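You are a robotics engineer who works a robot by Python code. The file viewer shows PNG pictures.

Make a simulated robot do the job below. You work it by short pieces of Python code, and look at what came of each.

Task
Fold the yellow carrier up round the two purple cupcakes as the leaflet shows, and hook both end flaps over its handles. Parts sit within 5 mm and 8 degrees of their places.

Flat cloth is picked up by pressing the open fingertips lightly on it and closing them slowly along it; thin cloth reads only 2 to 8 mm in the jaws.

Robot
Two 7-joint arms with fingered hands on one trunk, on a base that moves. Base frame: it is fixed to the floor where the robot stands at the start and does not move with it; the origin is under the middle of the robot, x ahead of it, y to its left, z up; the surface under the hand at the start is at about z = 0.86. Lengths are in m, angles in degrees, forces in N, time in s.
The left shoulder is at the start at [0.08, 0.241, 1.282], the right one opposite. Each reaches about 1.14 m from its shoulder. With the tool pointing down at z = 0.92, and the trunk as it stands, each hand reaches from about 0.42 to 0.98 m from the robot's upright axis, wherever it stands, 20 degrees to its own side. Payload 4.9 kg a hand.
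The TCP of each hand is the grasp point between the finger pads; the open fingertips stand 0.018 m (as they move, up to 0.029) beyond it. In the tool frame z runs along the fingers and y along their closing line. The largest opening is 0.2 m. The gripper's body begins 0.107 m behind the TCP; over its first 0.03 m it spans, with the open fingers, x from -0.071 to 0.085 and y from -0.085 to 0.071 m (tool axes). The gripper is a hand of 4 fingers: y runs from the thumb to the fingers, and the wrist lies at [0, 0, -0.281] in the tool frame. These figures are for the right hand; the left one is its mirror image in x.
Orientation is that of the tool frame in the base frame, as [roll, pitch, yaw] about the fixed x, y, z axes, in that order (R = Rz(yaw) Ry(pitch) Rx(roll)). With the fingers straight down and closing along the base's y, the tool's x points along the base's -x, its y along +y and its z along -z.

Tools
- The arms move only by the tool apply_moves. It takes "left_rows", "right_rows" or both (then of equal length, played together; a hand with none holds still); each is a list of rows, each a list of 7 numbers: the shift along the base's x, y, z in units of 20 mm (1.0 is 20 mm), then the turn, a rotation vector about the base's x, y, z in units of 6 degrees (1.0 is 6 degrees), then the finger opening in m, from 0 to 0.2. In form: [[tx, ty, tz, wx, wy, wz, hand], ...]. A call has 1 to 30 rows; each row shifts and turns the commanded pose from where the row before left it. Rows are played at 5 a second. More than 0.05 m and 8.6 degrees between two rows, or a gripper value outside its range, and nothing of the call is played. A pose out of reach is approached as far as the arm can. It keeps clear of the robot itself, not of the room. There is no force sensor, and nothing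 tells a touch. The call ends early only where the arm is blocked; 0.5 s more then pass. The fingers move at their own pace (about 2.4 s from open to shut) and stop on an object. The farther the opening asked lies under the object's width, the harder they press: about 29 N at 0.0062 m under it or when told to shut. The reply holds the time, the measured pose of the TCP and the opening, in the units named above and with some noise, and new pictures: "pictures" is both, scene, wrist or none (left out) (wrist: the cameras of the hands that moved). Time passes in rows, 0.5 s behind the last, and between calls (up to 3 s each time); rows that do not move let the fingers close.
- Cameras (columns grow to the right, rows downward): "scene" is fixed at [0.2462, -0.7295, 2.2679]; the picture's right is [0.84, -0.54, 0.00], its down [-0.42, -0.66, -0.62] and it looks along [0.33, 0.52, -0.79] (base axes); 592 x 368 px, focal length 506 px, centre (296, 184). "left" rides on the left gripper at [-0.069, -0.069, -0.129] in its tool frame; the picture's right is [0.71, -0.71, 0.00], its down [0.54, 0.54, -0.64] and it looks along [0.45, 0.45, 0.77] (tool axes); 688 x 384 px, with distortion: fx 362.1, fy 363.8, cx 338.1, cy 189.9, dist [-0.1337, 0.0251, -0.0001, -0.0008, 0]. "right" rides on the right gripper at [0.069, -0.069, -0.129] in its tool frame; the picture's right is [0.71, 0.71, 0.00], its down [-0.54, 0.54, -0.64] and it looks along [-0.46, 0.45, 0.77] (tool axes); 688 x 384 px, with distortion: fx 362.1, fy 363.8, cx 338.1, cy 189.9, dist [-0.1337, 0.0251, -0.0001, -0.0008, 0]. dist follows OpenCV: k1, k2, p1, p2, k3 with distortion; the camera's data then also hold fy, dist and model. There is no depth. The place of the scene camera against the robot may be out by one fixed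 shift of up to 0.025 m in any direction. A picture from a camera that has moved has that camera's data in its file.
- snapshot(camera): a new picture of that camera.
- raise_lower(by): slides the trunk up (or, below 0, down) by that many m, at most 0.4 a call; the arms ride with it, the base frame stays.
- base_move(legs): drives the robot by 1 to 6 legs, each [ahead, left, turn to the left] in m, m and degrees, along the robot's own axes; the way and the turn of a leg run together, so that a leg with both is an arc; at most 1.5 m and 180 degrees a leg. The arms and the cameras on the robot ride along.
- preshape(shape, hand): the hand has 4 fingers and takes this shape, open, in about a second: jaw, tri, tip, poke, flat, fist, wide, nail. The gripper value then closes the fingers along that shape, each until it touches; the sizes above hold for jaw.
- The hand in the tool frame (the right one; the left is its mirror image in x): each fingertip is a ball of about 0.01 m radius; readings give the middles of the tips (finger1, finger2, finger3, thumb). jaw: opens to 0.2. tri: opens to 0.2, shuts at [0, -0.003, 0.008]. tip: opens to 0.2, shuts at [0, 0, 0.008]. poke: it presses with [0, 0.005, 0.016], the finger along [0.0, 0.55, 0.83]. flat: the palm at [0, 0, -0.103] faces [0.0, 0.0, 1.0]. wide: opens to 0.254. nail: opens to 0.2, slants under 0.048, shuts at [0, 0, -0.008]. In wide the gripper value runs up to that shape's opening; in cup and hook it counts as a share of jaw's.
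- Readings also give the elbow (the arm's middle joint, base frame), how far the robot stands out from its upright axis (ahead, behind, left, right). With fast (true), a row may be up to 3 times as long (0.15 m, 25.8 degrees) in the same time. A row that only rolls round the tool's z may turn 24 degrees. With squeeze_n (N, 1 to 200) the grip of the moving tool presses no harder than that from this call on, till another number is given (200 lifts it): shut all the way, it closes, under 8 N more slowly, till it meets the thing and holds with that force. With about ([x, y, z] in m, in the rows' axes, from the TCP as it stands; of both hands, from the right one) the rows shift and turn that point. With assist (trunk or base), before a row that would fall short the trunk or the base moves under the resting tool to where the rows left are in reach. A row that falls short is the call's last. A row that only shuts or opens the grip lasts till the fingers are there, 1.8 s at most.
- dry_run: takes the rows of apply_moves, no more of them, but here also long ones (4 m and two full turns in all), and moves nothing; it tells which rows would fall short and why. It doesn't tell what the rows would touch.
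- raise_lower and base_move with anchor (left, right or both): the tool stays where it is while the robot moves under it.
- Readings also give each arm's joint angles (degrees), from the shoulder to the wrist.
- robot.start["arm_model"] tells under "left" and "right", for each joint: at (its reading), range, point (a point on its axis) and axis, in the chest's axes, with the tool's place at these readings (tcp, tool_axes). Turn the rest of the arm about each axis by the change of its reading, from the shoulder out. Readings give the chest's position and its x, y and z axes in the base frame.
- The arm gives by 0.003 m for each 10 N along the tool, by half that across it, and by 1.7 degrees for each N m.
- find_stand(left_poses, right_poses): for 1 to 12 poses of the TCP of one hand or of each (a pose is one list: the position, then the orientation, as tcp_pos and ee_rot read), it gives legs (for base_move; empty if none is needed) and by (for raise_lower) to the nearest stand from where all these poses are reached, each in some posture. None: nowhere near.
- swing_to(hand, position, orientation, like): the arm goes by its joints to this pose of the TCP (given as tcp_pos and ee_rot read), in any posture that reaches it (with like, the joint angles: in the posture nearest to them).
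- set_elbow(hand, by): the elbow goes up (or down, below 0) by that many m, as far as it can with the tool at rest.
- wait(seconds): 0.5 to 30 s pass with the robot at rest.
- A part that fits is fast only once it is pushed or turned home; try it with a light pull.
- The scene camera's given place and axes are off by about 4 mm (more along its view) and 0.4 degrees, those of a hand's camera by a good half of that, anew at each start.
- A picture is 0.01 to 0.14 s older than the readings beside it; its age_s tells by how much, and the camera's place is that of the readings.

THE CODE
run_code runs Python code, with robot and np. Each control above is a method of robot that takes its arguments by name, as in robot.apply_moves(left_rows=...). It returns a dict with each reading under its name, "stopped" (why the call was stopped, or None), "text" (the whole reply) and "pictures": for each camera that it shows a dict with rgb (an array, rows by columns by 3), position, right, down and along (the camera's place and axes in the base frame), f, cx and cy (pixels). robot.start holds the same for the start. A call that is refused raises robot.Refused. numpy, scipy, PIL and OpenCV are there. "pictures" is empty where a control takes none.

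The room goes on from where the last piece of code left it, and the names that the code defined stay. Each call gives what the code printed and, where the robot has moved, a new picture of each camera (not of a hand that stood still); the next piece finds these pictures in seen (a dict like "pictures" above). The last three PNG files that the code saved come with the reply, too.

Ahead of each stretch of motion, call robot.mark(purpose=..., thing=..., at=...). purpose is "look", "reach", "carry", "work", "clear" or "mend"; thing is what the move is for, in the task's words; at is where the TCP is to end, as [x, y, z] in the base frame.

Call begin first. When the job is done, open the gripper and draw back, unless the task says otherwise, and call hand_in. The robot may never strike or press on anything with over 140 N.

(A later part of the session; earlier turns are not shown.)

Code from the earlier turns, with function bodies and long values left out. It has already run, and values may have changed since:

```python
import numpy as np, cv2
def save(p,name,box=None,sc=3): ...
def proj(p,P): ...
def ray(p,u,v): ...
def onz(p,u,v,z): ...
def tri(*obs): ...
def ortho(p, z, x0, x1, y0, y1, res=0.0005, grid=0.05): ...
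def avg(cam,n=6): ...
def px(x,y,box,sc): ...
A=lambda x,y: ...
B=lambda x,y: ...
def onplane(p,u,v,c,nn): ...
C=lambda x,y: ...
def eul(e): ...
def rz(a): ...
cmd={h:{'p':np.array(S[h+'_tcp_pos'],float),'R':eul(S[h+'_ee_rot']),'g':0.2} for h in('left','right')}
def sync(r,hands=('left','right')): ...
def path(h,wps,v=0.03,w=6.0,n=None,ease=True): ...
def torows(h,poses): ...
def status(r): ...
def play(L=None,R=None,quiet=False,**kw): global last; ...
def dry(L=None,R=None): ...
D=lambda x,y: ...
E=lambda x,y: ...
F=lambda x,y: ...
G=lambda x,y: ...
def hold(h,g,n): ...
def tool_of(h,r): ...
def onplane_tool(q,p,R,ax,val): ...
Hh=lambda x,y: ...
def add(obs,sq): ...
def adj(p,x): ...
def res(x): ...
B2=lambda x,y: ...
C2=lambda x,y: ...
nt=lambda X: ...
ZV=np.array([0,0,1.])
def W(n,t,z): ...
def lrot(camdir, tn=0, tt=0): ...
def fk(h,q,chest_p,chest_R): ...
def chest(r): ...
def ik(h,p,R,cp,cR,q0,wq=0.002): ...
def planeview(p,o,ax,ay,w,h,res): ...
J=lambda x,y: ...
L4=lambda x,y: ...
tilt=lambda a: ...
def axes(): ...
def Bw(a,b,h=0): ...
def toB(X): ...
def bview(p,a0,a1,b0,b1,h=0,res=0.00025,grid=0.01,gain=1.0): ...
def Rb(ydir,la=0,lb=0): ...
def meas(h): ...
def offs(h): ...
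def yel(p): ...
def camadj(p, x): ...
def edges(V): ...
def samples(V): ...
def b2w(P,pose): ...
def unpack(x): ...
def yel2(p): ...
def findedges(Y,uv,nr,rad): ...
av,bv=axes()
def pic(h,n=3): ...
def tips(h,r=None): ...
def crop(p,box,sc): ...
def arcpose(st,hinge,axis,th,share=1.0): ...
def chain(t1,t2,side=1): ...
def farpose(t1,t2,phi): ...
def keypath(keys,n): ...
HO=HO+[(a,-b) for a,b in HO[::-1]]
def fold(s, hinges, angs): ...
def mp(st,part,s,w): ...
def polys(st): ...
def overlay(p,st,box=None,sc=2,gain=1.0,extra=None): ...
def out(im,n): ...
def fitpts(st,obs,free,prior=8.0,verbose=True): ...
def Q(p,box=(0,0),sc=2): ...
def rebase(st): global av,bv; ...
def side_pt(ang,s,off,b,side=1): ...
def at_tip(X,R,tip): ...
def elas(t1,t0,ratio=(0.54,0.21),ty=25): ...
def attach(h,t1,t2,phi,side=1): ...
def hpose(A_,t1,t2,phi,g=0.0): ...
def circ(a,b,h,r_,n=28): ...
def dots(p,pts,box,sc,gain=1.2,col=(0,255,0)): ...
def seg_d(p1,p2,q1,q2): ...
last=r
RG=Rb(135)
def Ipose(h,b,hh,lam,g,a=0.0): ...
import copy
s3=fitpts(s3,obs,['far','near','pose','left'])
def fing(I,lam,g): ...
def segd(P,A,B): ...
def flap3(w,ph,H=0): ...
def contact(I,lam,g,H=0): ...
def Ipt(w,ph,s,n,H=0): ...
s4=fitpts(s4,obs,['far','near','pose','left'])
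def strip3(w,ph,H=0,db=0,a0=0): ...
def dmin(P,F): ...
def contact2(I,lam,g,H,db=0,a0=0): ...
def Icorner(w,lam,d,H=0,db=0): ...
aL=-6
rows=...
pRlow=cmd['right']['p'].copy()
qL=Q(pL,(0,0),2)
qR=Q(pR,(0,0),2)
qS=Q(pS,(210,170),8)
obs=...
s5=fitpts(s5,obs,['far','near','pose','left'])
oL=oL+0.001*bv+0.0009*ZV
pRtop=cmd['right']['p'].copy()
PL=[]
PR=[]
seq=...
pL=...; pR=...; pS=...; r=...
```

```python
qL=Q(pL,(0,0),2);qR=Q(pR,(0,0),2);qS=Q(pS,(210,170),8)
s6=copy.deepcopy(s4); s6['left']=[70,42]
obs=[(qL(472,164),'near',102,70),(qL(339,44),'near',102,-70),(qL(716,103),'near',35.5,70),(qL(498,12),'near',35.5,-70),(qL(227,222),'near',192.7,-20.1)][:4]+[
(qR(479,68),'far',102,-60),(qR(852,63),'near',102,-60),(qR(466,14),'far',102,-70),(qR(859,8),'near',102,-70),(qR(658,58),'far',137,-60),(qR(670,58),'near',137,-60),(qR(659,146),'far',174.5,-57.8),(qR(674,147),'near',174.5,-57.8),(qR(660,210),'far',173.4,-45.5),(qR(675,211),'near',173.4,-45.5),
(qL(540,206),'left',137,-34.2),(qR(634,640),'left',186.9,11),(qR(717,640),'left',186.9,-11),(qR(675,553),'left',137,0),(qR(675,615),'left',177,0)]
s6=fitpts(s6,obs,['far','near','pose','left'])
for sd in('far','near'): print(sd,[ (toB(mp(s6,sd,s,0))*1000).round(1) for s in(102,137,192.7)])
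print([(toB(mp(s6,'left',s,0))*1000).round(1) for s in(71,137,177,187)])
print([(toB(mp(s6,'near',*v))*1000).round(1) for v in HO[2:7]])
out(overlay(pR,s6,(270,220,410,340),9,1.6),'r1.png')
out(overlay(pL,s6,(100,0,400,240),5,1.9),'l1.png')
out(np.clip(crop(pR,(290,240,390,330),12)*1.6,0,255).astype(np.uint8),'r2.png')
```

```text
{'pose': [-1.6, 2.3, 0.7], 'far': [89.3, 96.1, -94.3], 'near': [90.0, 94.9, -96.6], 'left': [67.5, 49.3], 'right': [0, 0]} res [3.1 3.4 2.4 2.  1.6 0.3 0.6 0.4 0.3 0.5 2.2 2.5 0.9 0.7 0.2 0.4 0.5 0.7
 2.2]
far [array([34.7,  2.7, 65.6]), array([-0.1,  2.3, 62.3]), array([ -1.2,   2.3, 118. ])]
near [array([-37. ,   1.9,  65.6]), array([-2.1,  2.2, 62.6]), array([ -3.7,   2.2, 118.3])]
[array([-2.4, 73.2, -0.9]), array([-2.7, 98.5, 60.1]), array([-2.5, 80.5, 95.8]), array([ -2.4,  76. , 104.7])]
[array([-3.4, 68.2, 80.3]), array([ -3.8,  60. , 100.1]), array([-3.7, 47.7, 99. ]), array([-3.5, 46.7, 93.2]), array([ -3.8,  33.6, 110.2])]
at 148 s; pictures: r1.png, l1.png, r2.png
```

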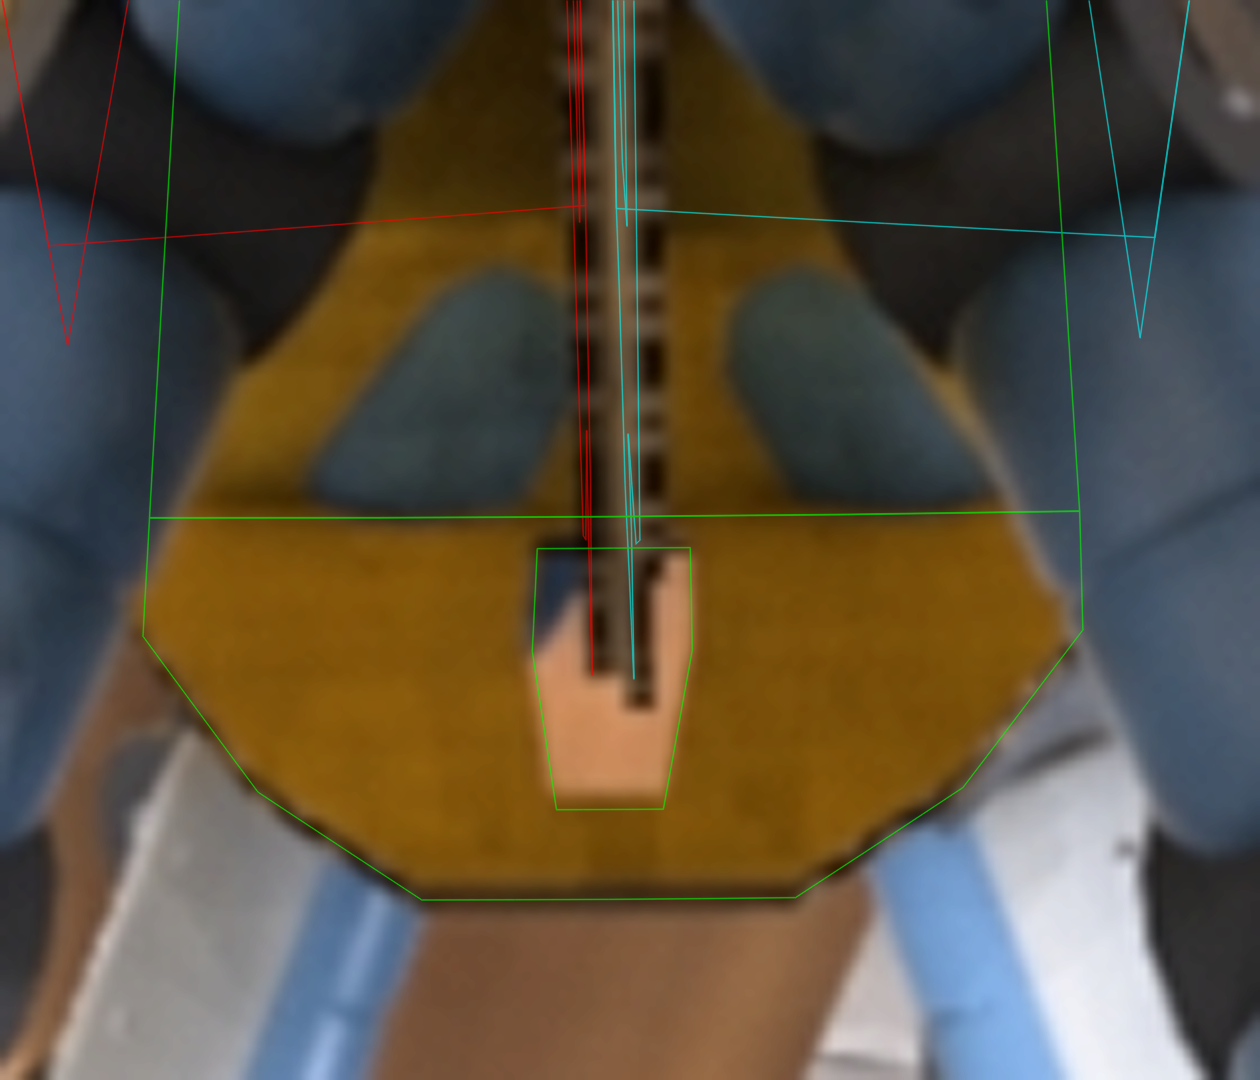

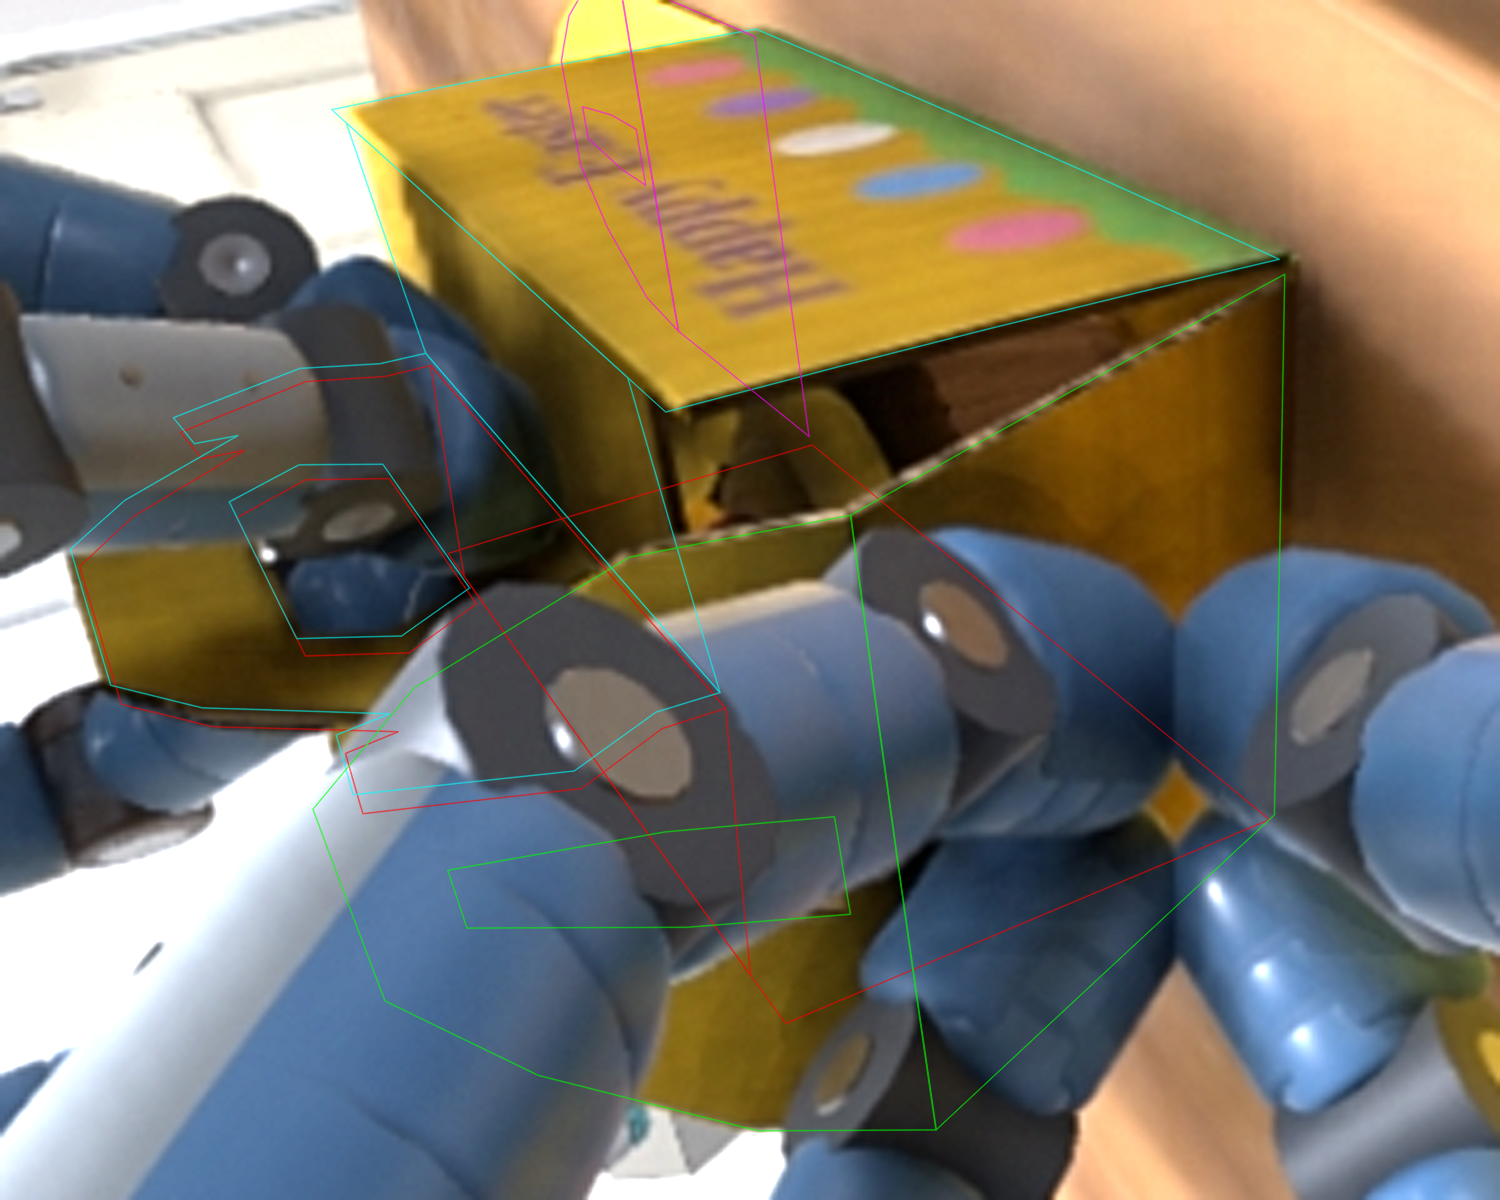

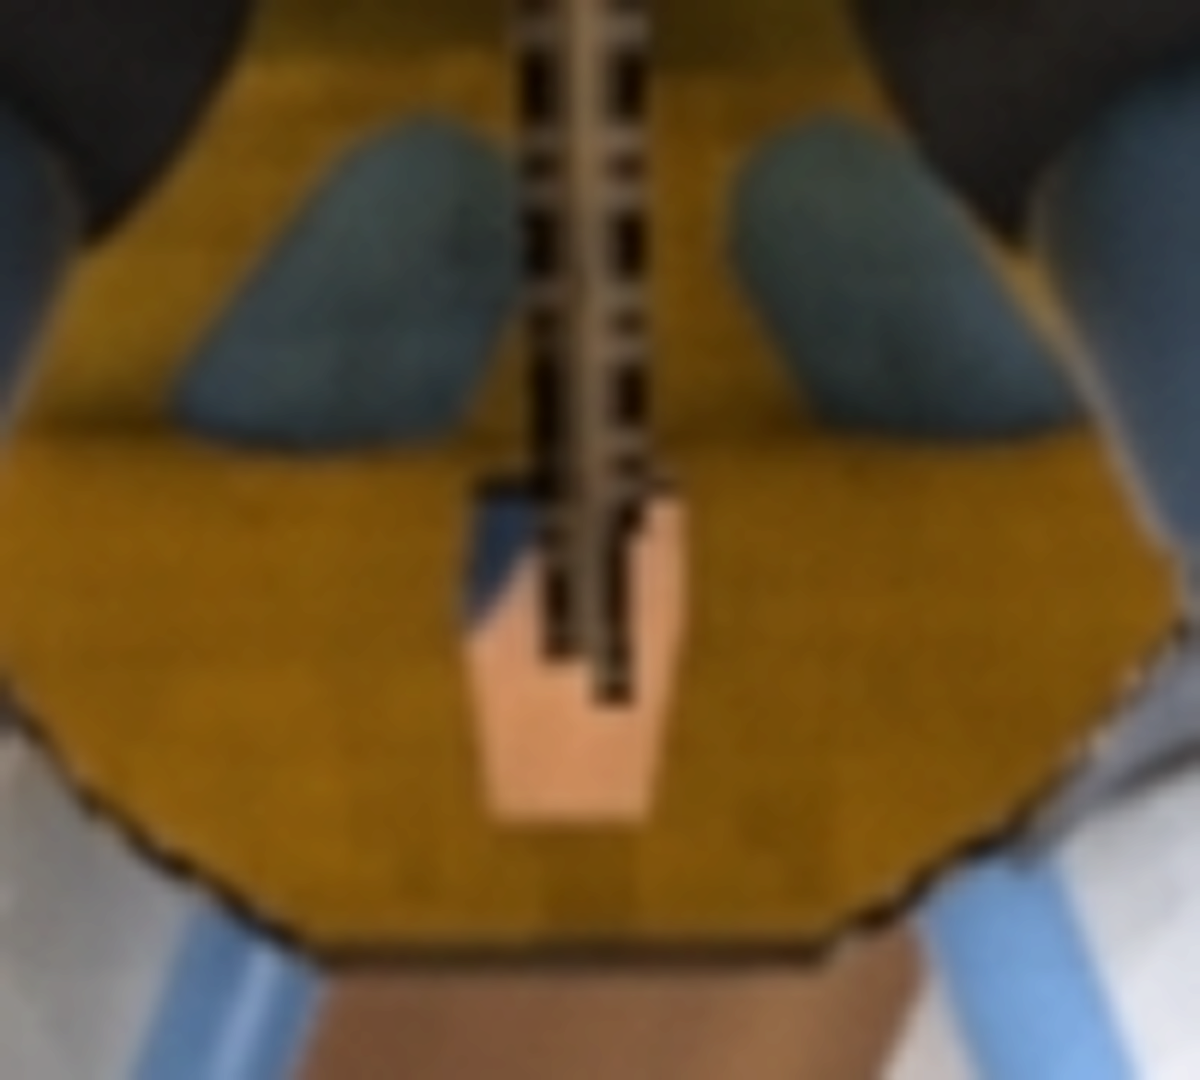

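```python
st=s6
def Iwall(w,s,n,db):
    w_=np.radians(w); return np.array([db+71+(s-71)*np.cos(w_)+n*np.sin(w_),-0.9+(s-71)*np.sin(w_)-n*np.cos(w_)])
oL=oL+0.0005*bv-0.001*ZV
PL=[];PR=[];p0=cmd['right']['p'].copy()
ws=[69.5,73,77,80.5,84,87,89.5,91.5,92.5]
for i,w in enumerate(ws):
    I=Iwall(w,np.interp(w,[68,92],[124.6,126.5]),8.4,2.2); q=Ipose('left',I[0],I[1],np.interp(w,[68,92],[56,51]),0.004,aL)
    PL.append((q[0]+oL,q[1],0.004)); PR.append((p0+min(i+1,3)/3*0.002*ZV,RG,0.0))
robot.mark(purpose="work",thing="left end flap: hook it over the handles",at=PL[-1][0].tolist())
r=play(L=PL,R=PR,squeeze_n=20)
print(tips('right')*1000);print(tips('left')*1000)
pR=pic('right',3);pL=pic('left',3);pS=pic('scene',3)
out(np.clip(crop(pR,(260,200,420,340),8)*1.6,0,255).astype(np.uint8),'r2.png')
out(np.clip(crop(pL,(80,0,420,260),4)*1.7,0,255).astype(np.uint8),'l2.png')
```

```text
t 150.0 stopped None
left [0.6538, 0.0813, 0.9166] [139.1, 33.6, 55.9] g 0.0038 err mm [ 0.6  0.1 -0.2] deg [-0.1  0.3 -0.3] J [65.9, 56.4, -97.9, 107.0, 97.7, -61.8, -14.3] elb [0.1587, 0.3666, 1.1002]
right [0.6953, -0.0005, 0.9416] [-179.6, 0.1, -110.9] g 0.0233 err mm [2.7 2.  3.7] deg [-0.1 -0.4  0.2] J [27.0, 79.0, -97.3, 107.6, 76.8, -86.7, -51.7] elb [0.7735, -0.4075, 1.2565]
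[[-7.24160427 -7.09974811 75.78051   ]
 [-7.31223253 10.44105249 77.01555091]
 [ 9.17847045  9.4325932  75.22119168]
 [ 9.73414159 -7.74772843 75.38785984]]
[[-12.15985789  80.76292151  55.42595223]
 [  5.44926213  80.68029041  55.78935889]
 [  4.73229253  93.17986598  42.4380831 ]
 [-12.46411071  92.09489054  41.12791361]]
at 150 s; pictures: scene, left, r2.png, l2.png
```

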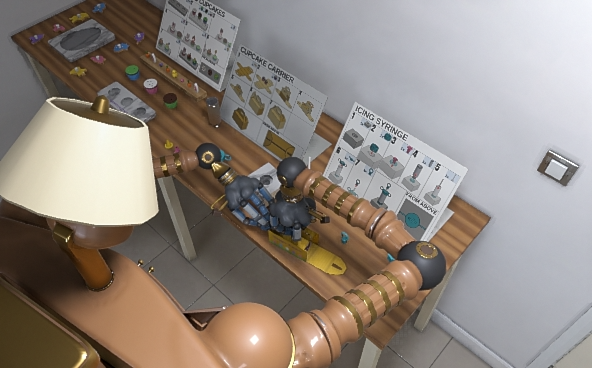

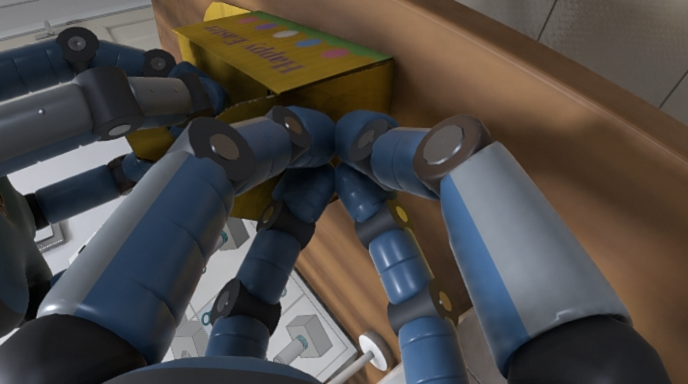

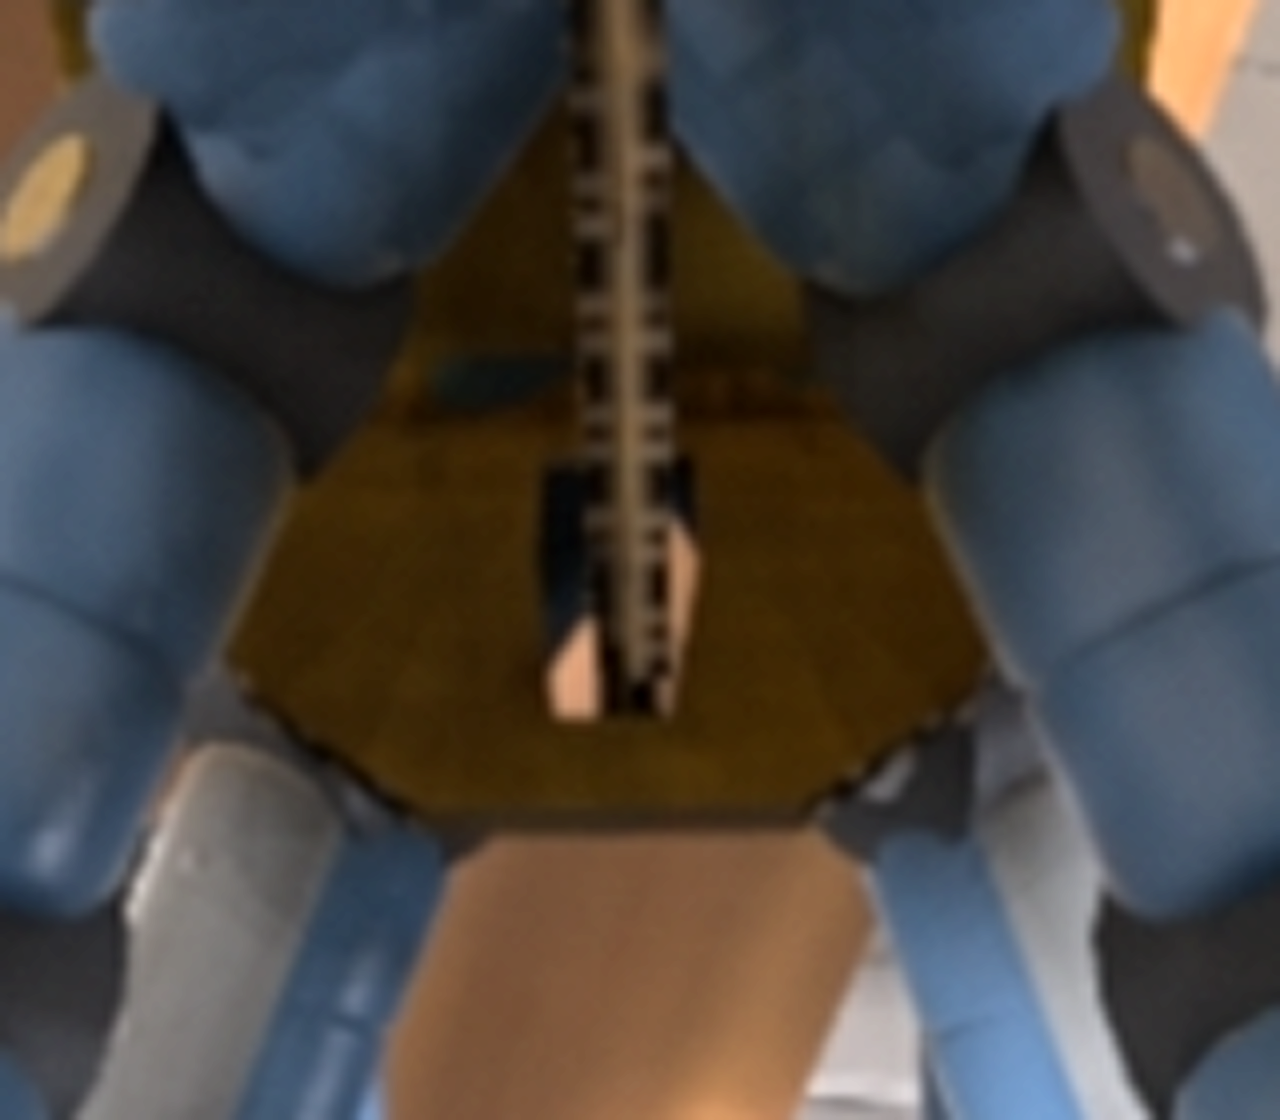

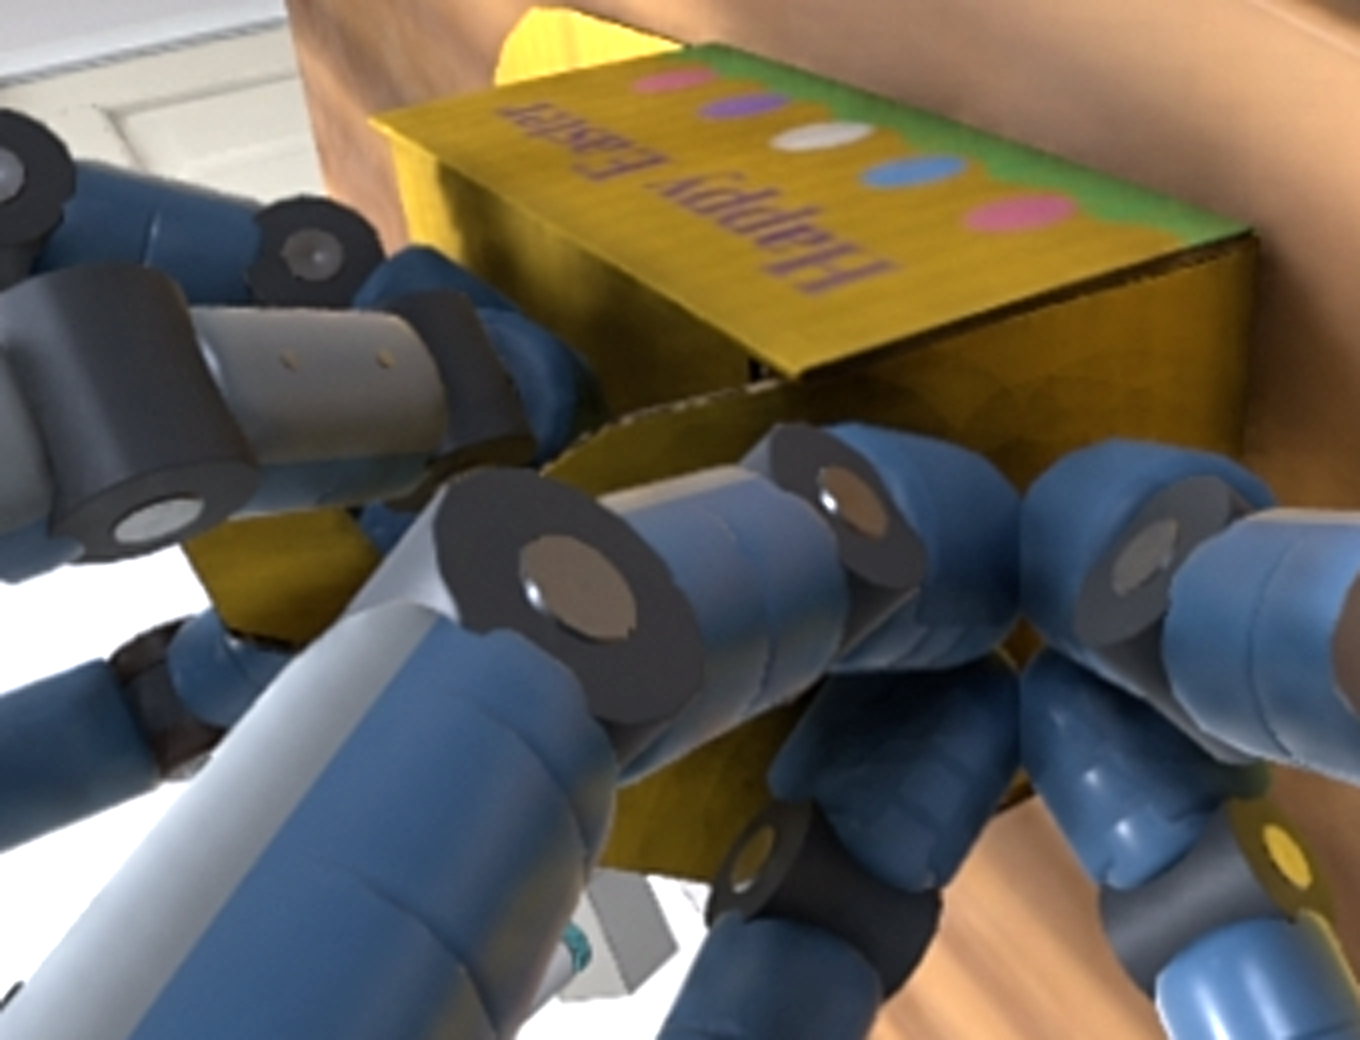

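```python
qL=Q(pL,(80,0),4);qR=Q(pR,(260,200),8)
s7=copy.deepcopy(s6); s7['left']=[90,30]
obs=[(qR(423,825),'left',186.9,11),(qR(812,822),'left',186.9,-11),(qR(615,720),'left',177,0),(qR(617,455),'left',142,0),(qL(620,420),'left',154.9,-32.1)]
s7=fitpts(s7,obs[:4],['left'],prior=30)
print([(toB(mp(s7,'left',s,0))*1000).round(1) for s in(71,137,177,187)])
out(overlay(pR,s7,(260,200,420,340),8,1.6),'r1.png')
out(overlay(pL,s7,(80,0,420,260),4,1.9),'l1.png')
out(overlay(pS,s7,(230,190,360,290),10,1.2),'s.png')
for w in(86,88,90,92,94):
  print(w,[ (proj(pR,mp(dict(s7,left=[w,ph]),'left',186.9,0))[1].round(1),proj(pR,mp(dict(s7,left=[w,ph]),'left',142,0))[1].round(1)) for ph in(20,25,30,35,40)])
print(qR(615,825)[1:],qR(615,455)[1:])
```

```text
{'pose': [-1.6, 2.3, 0.7], 'far': [89.3, 96.1, -94.3], 'near': [90.0, 94.9, -96.6], 'left': [94.1, 17.6], 'right': [0, 0]} res [0.7 0.8 0.8 0.6]
[array([-2.4, 73.2, -0.9]), array([-2.3, 68.5, 64.9]), array([ -2.1,  53.7, 102.1]), array([ -2.1,  50.1, 111.4])]
86 [(np.float64(321.0), np.float64(267.0)), (np.float64(314.0), np.float64(266.4)), (np.float64(306.4), np.float64(265.8)), (np.float64(298.2), np.float64(265.1)), (np.float64(289.6), np.float64(264.4))]
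88 [(np.float64(316.0), np.float64(264.5)), (np.float64(308.7), np.float64(263.9)), (np.float64(300.7), np.float64(263.2)), (np.float64(292.3), np.float64(262.5)), (np.float64(283.4), np.float64(261.8))]
90 [(np.float64(310.7), np.float64(261.8)), (np.float64(303.0), np.float64(261.2)), (np.float64(294.7), np.float64(260.5)), (np.float64(286.0), np.float64(259.8)), (np.float64(276.8), np.float64(259.1))]
92 [(np.float64(304.9), np.float64(259.0)), (np.float64(296.9), np.float64(258.3)), (np.float64(288.3), np.float64(257.6)), (np.float64(279.3), np.float64(256.9)), (np.float64(270.0), np.float64(256.2))]
94 [(np.float64(298.8), np.float64(256.0)), (np.float64(290.4), np.float64(255.3)), (np.float64(281.6), np.float64(254.6)), (np.float64(272.3), np.float64(253.9)), (np.float64(262.8), np.float64(253.1))]
(336.4375, 302.6875) (336.4375, 256.4375)
at 150 s; pictures: r1.png, l1.png, s.png
```

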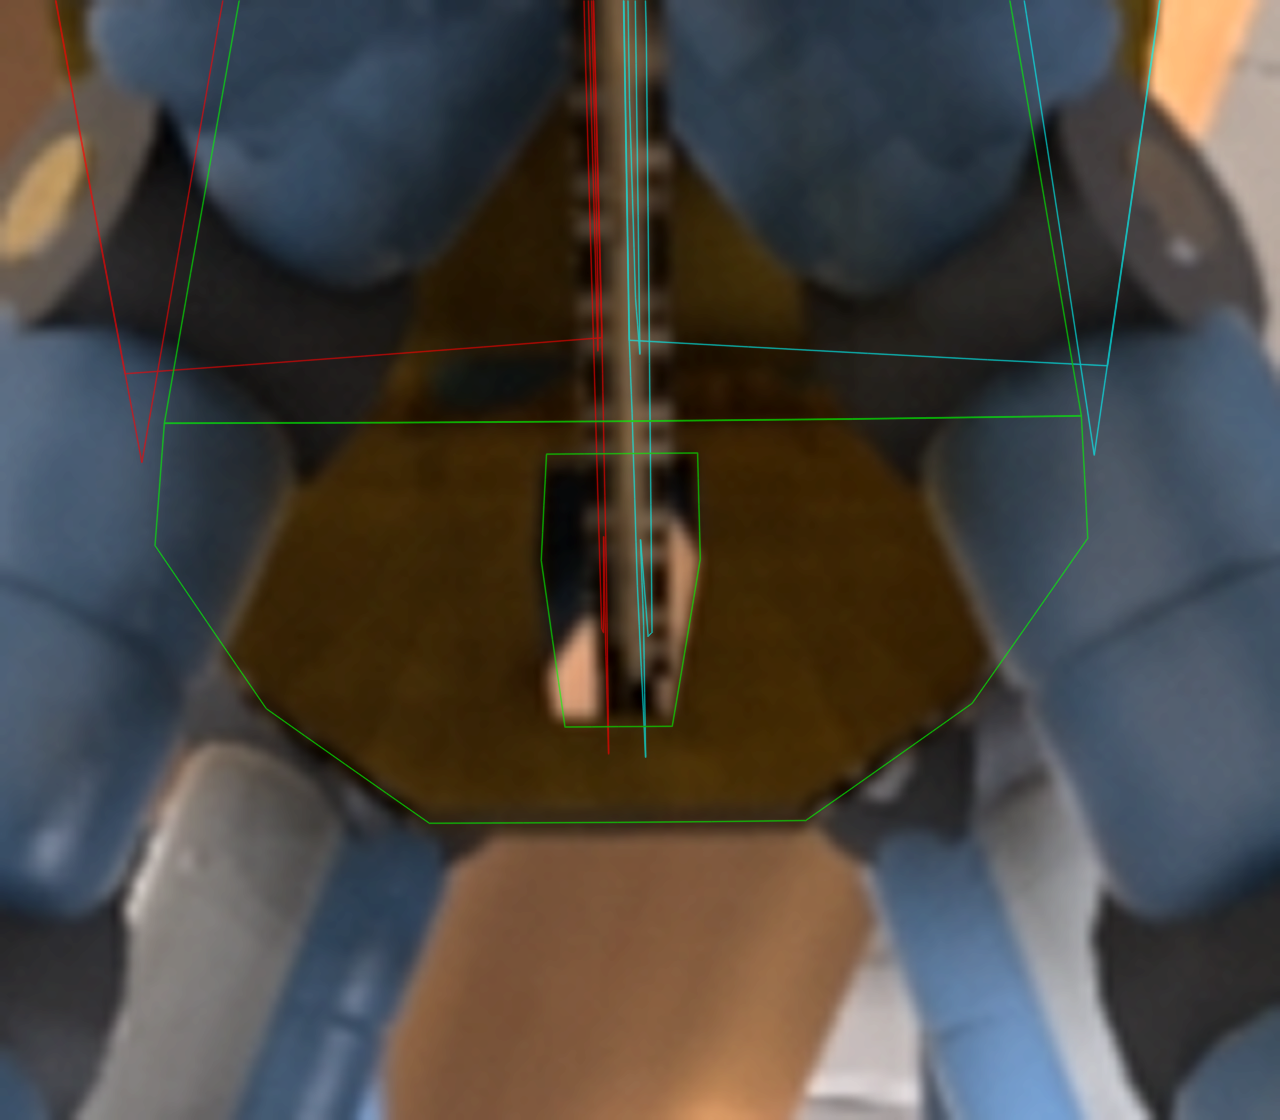

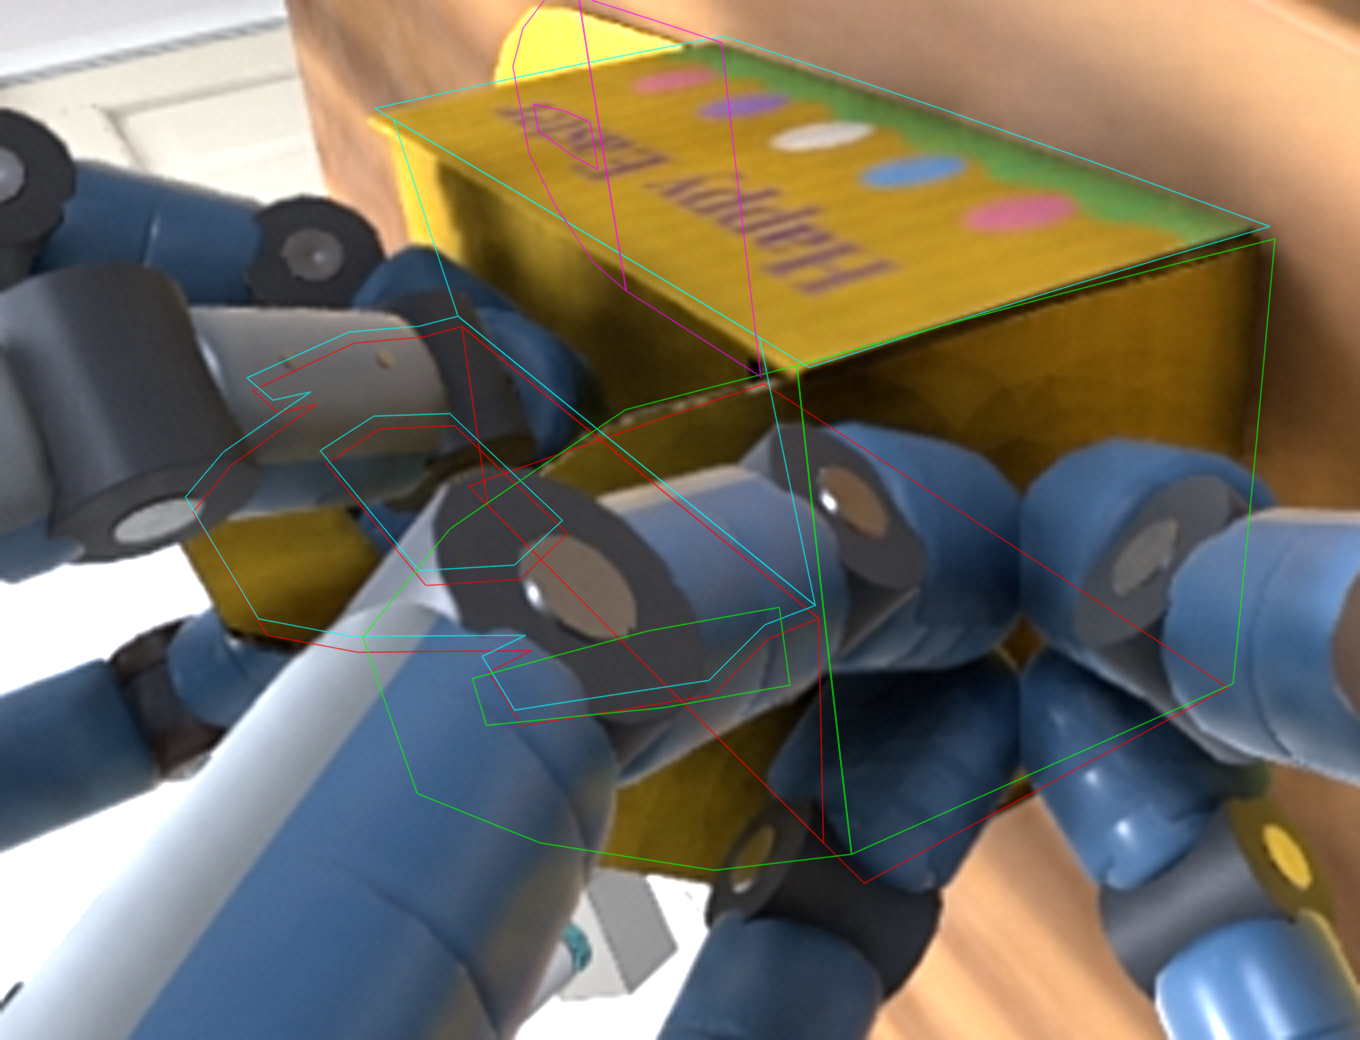

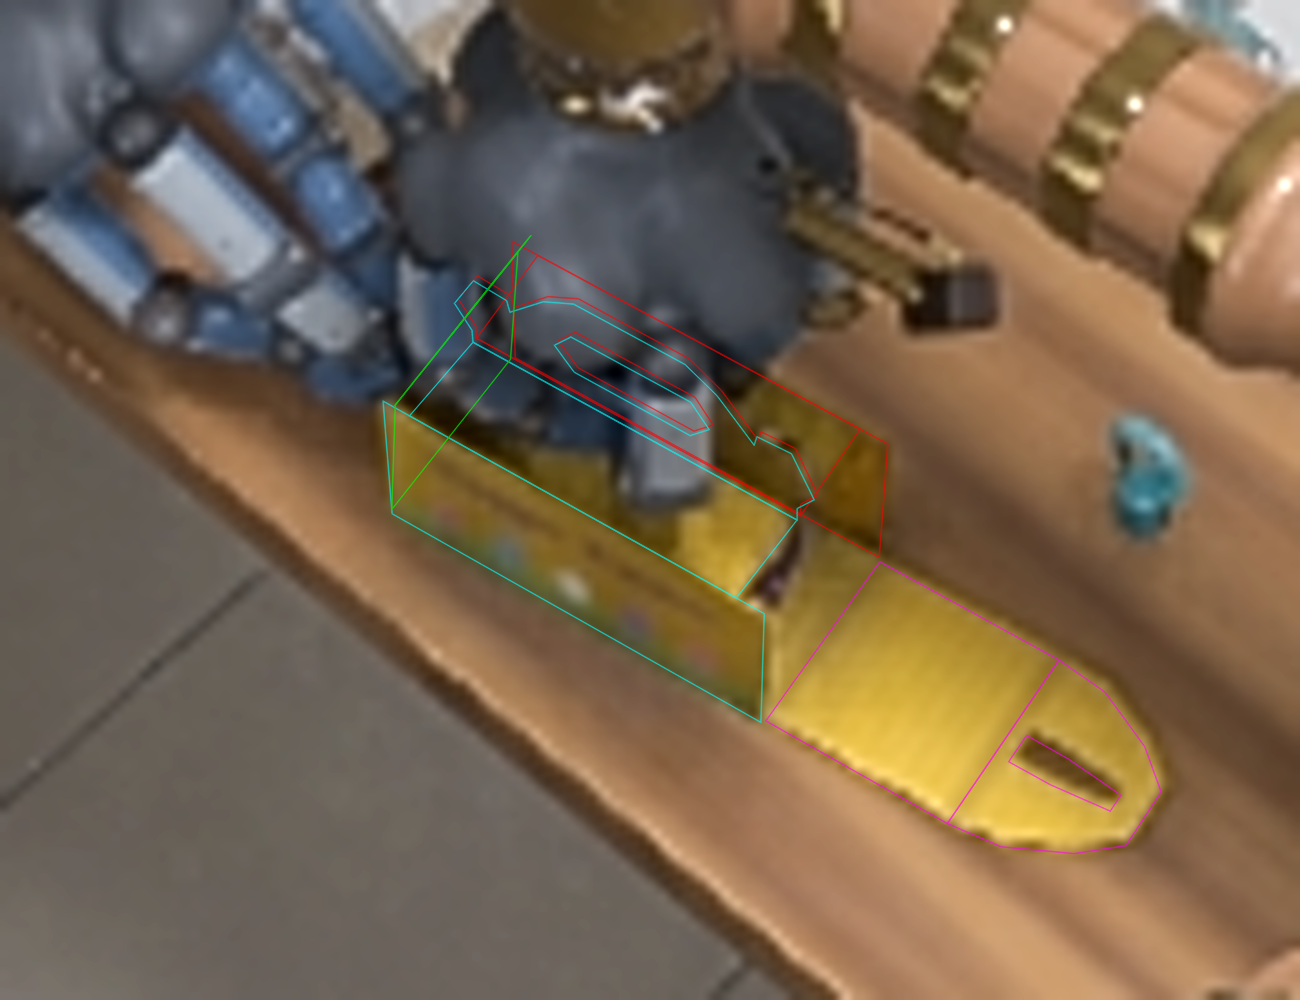

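```python
st=s7
oL2=oL-0.0008*bv-0.0008*ZV
rows=[(79.8,57.5,52,.004),(78.4,62.5,54,.008),(77.3,68.5,57,.012),(73.9,75.3,60,.016),(70.3,81.8,63,.020),(66.3,87.5,64,.024),(63.3,90,62,.024),(61.2,90.6,58.5,.024),(59.9,90.5,56,.024),(59.9,90.5,56,.024)]
PL=[];PR=[];p0=cmd['right']['p'].copy()
for i,(b,hh,lam,g) in enumerate(rows):
    q=Ipose('left',b,hh,lam,g,-4.8); PL.append((q[0]+oL2,q[1],g)); PR.append((p0+min(i+1,3)/3*0.0007*av,RG,0.0))
robot.mark(purpose="work",thing="left end flap: press it home over the handles",at=PL[-1][0].tolist())
r=play(L=PL,R=PR,squeeze_n=20)
print(tips('right')*1000);print(tips('left')*1000)
pR=pic('right',3);pL=pic('left',3);pS=pic('scene',3)
out(np.clip(crop(pR,(260,200,420,340),8)*1.6,0,255).astype(np.uint8),'r2.png')
out(np.clip(crop(pL,(80,0,480,260),4)*1.7,0,255).astype(np.uint8),'l2.png')
```

```text
t 152.2 stopped None
left [0.6603, 0.068, 0.9445] [133.0, 36.0, 52.8] g 0.024 err mm [-0.6  1.2 -0.2] deg [-0.4 -0.4  0.1] J [66.5, 54.3, -95.7, 107.7, 100.9, -61.5, -15.7] elb [0.1543, 0.3574, 1.0844]
right [0.6958, -0.0003, 0.9414] [-179.6, 0.0, -111.0] g 0.0236 err mm [2.5 1.9 3.5] deg [-0.1 -0.4  0.1] J [26.9, 78.9, -97.3, 107.4, 76.8, -86.7, -51.9] elb [0.7736, -0.4116, 1.2558]
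[[-6.7225133  -7.10938842 75.6011    ]
 [-6.76101893 10.43302236 76.8145007 ]
 [ 9.72567672  9.3935526  75.00111463]
 [10.25157971 -7.78749389 75.18837794]]
[[-19.25760802  63.37652865  90.17524423]
 [ 12.56005026  63.76153089  90.82976298]
 [ 12.11680733  79.97636684  64.50538966]
 [-18.64308377  80.1482518   64.6452293 ]]
at 152 s; pictures: scene, left, r2.png, l2.png
```

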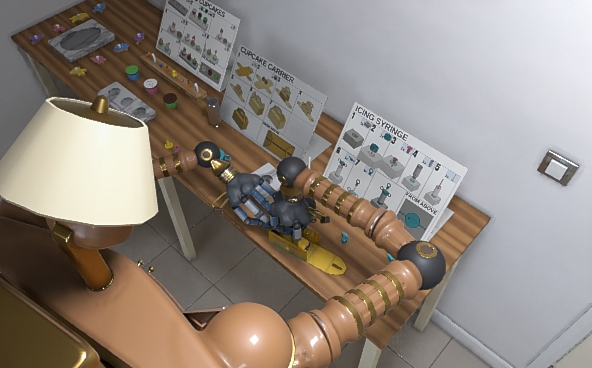

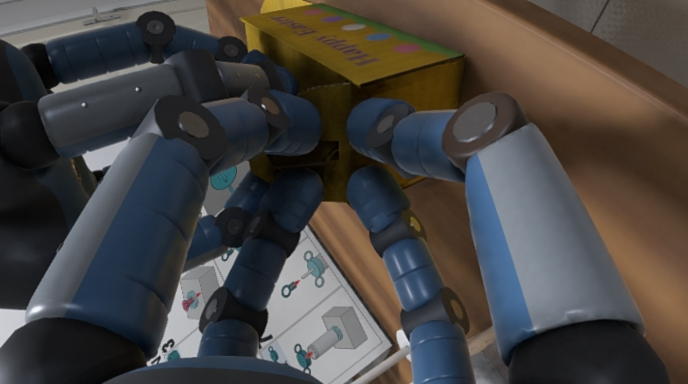

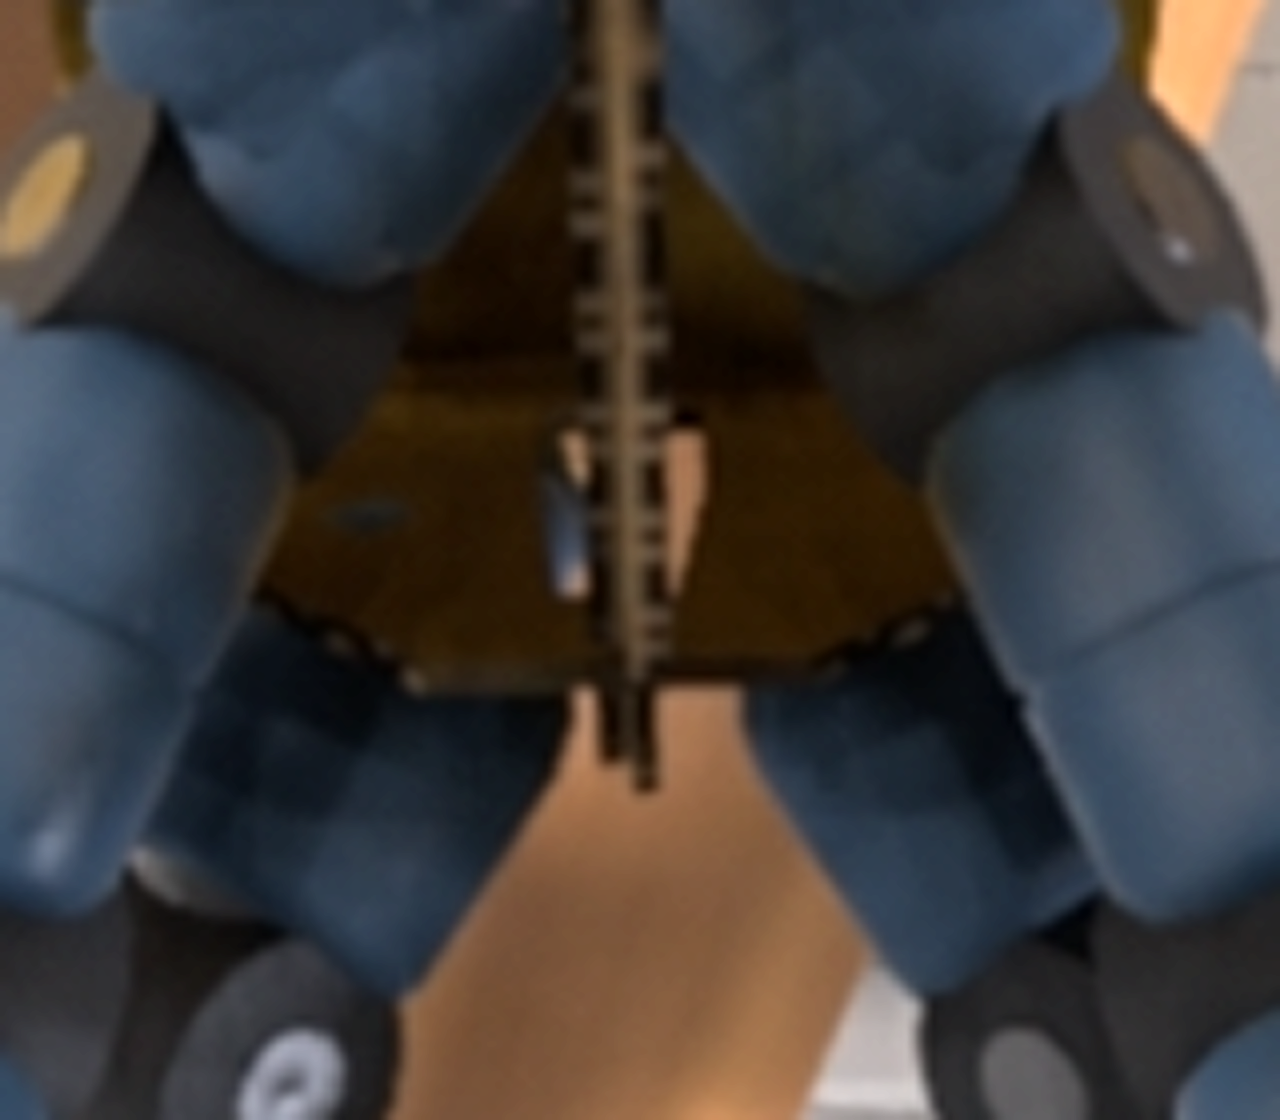

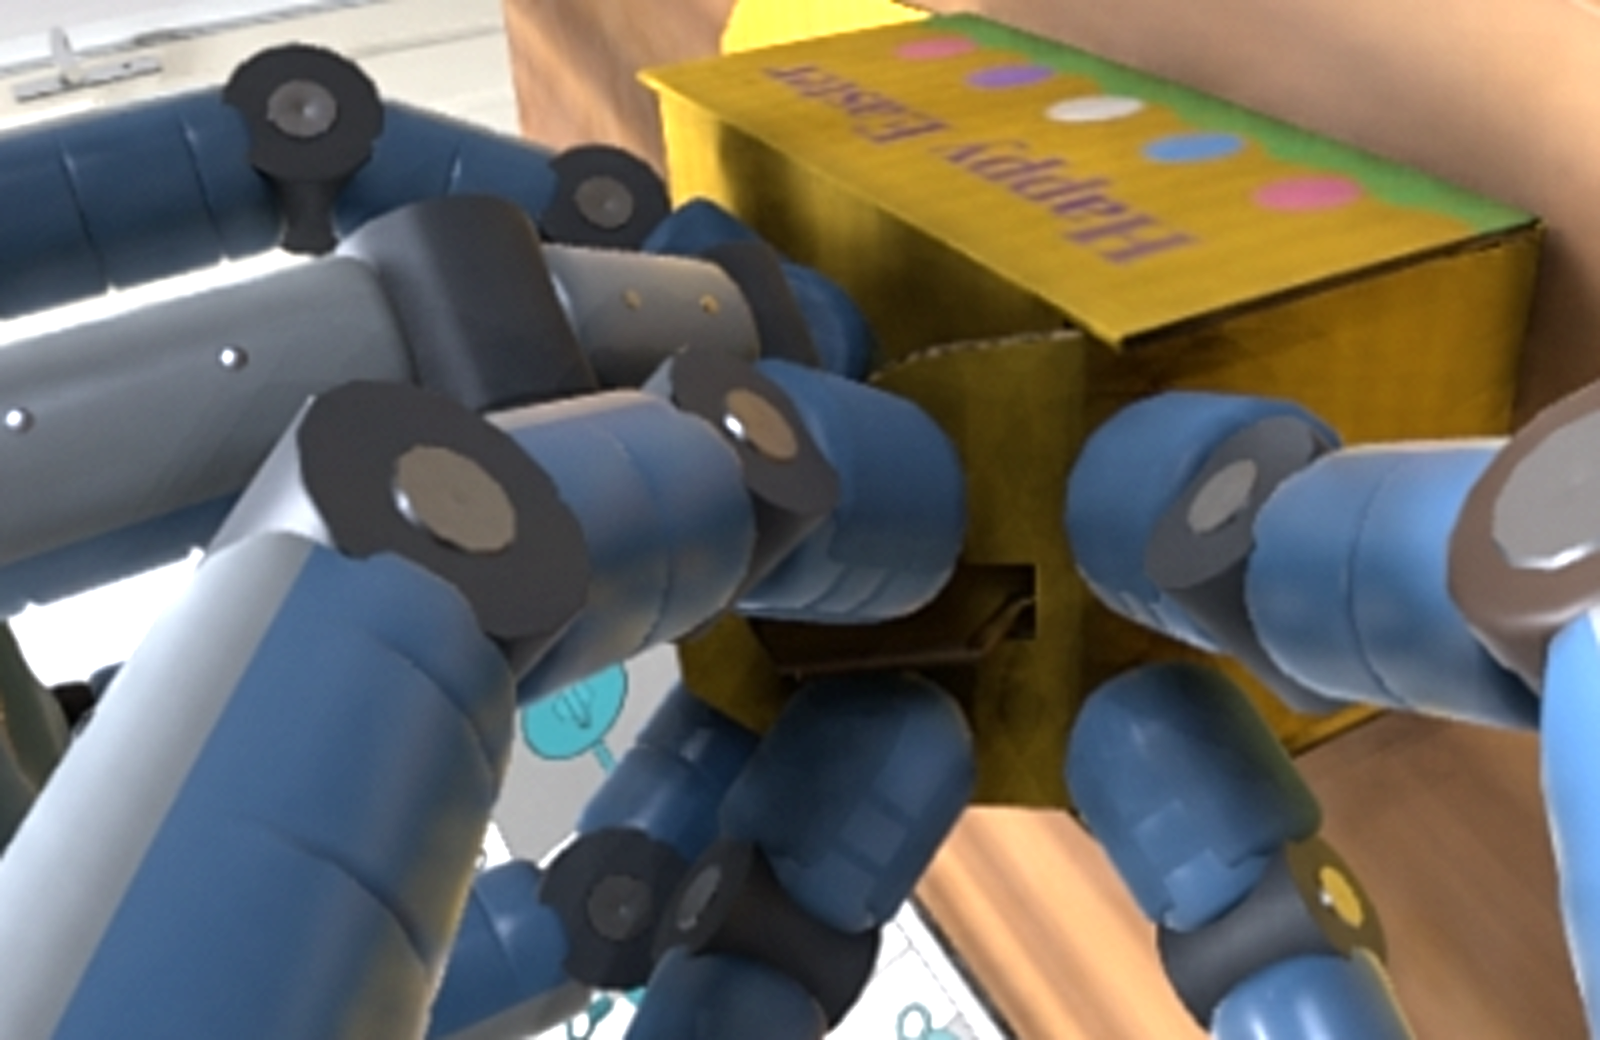

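```python
qR=Q(pR,(260,200),8); qL=Q(pL,(80,0),4)
s8=copy.deepcopy(s7); s8['left']=[94,30]
obs=[(qR(418,682),'left',186.9,11),(qR(822,680),'left',186.9,-11),(qR(620,597),'left',177,0),(qR(625,412),'left',142,0)]
s8=fitpts(s8,obs,['left'],prior=30)
print([(toB(mp(s8,'left',s,0))*1000).round(1) for s in(71,137,177,187)])
out(overlay(pL,s8,(80,0,480,260),4,1.9),'l1.png')
print(last['text'])
print(robot.start['arm_model']['left'])
```

```text
{'pose': [-1.6, 2.3, 0.7], 'far': [89.3, 96.1, -94.3], 'near': [90.0, 94.9, -96.6], 'left': [98.3, 21.2], 'right': [0, 0]} res [1.6 0.6 1.4 0.3]
[array([-2.4, 73.2, -0.9]), array([-2.3, 63.8, 64.4]), array([-2. , 44.1, 99.2]), array([ -2. ,  39.2, 107.9])]
t: 152.2
left_tcp_pos: [0.6603, 0.068, 0.9445]
left_ee_rot: [133.0, 36.0, 52.8]
left_grip_width: 0.024
left_shape: jaw
left_fingertips: [[-0.0219, -0.0004, 0.0079], [0.0004, 0.0223, 0.0073], [0.0219, 0.0001, 0.0083], [0.0001, -0.0216, 0.008]]
left_joint angles: [66.5, 54.3, -95.7, 107.7, 100.9, -61.5, -15.7]
left_elbow: [0.1543, 0.3574, 1.0844]
right_tcp_pos: [0.6958, -0.0003, 0.9414]
right_ee_rot: [-179.6, 0.0, -111.0]
right_grip_width: 0.0236
right_shape: jaw
right_fingertips: [[0.0118, -0.0004, 0.0032], [-0.0006, 0.012, 0.0019], [-0.0115, -0.0004, 0.0038], [0.0003, -0.0129, 0.0037]]
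right_joint angles: [26.9, 78.9, -97.3, 107.4, 76.8, -86.7, -51.9]
right_elbow: [0.7736, -0.4116, 1.2558]
left joints allow a turn about the tool's z of: [150.0, -230.0]
right joints allow a turn about the tool's z of: [230.0, -120.0]
trunk travel left (down, up): [-0.368, 0.472]
robot x, y, heading: [0.1588, -0.2562, 25.4]
stands out: [0.668, 0.3, 0.65, 0.468]
chest position: [0.161, -0.2536, 1.3497]
chest axes: [[0.902, 0.4317, -0.0036], [-0.4317, 0.902, -0.0012], [0.0028, 0.0026, 1.0]]
{'at': [53.21, 83.48, -65.04, 114.79, 94.39, -115.26, 151.07], 'range': [[-107.0, 107.0], [-66.0, 124.0], [-147.0, 147.0], [2.0, 147.0], [-164.0, 164.0], [-115.0, 115.0], [-172.0, 172.0]], 'point': [[0.0732, 0.2405, 0.1109], [0.0737, 0.2406, 0.0006], [0.1536, 0.3473, -0.0142], [0.3712, 0.5755, -0.0313], [0.4639, 0.4921, 0.0287], [0.5856, 0.2698, 0.1495], [0.5862, 0.2699, 0.0795]], 'axis': [[-0.0049, -0.0003, 1.0], [0.8008, -0.5989, 0.0038], [-0.5955, -0.7957, 0.1105], [0.2807, -0.335, -0.8994], [-0.4336, 0.7918, -0.4302], [-0.8752, -0.4836, -0.008], [-0.0088, -0.0005, 1.0]], 'slides': [False, False, False, False, False, False, False], 'tcp': [0.5881, 0.27, -0.1312], 'tool_axes': [[-1.0, 0.0001, -0.0088], [0.0001, 1.0, 0.0005], [0.0088, 0.0005, -1.0]]}
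at 152 s; pictures: l1.png
```

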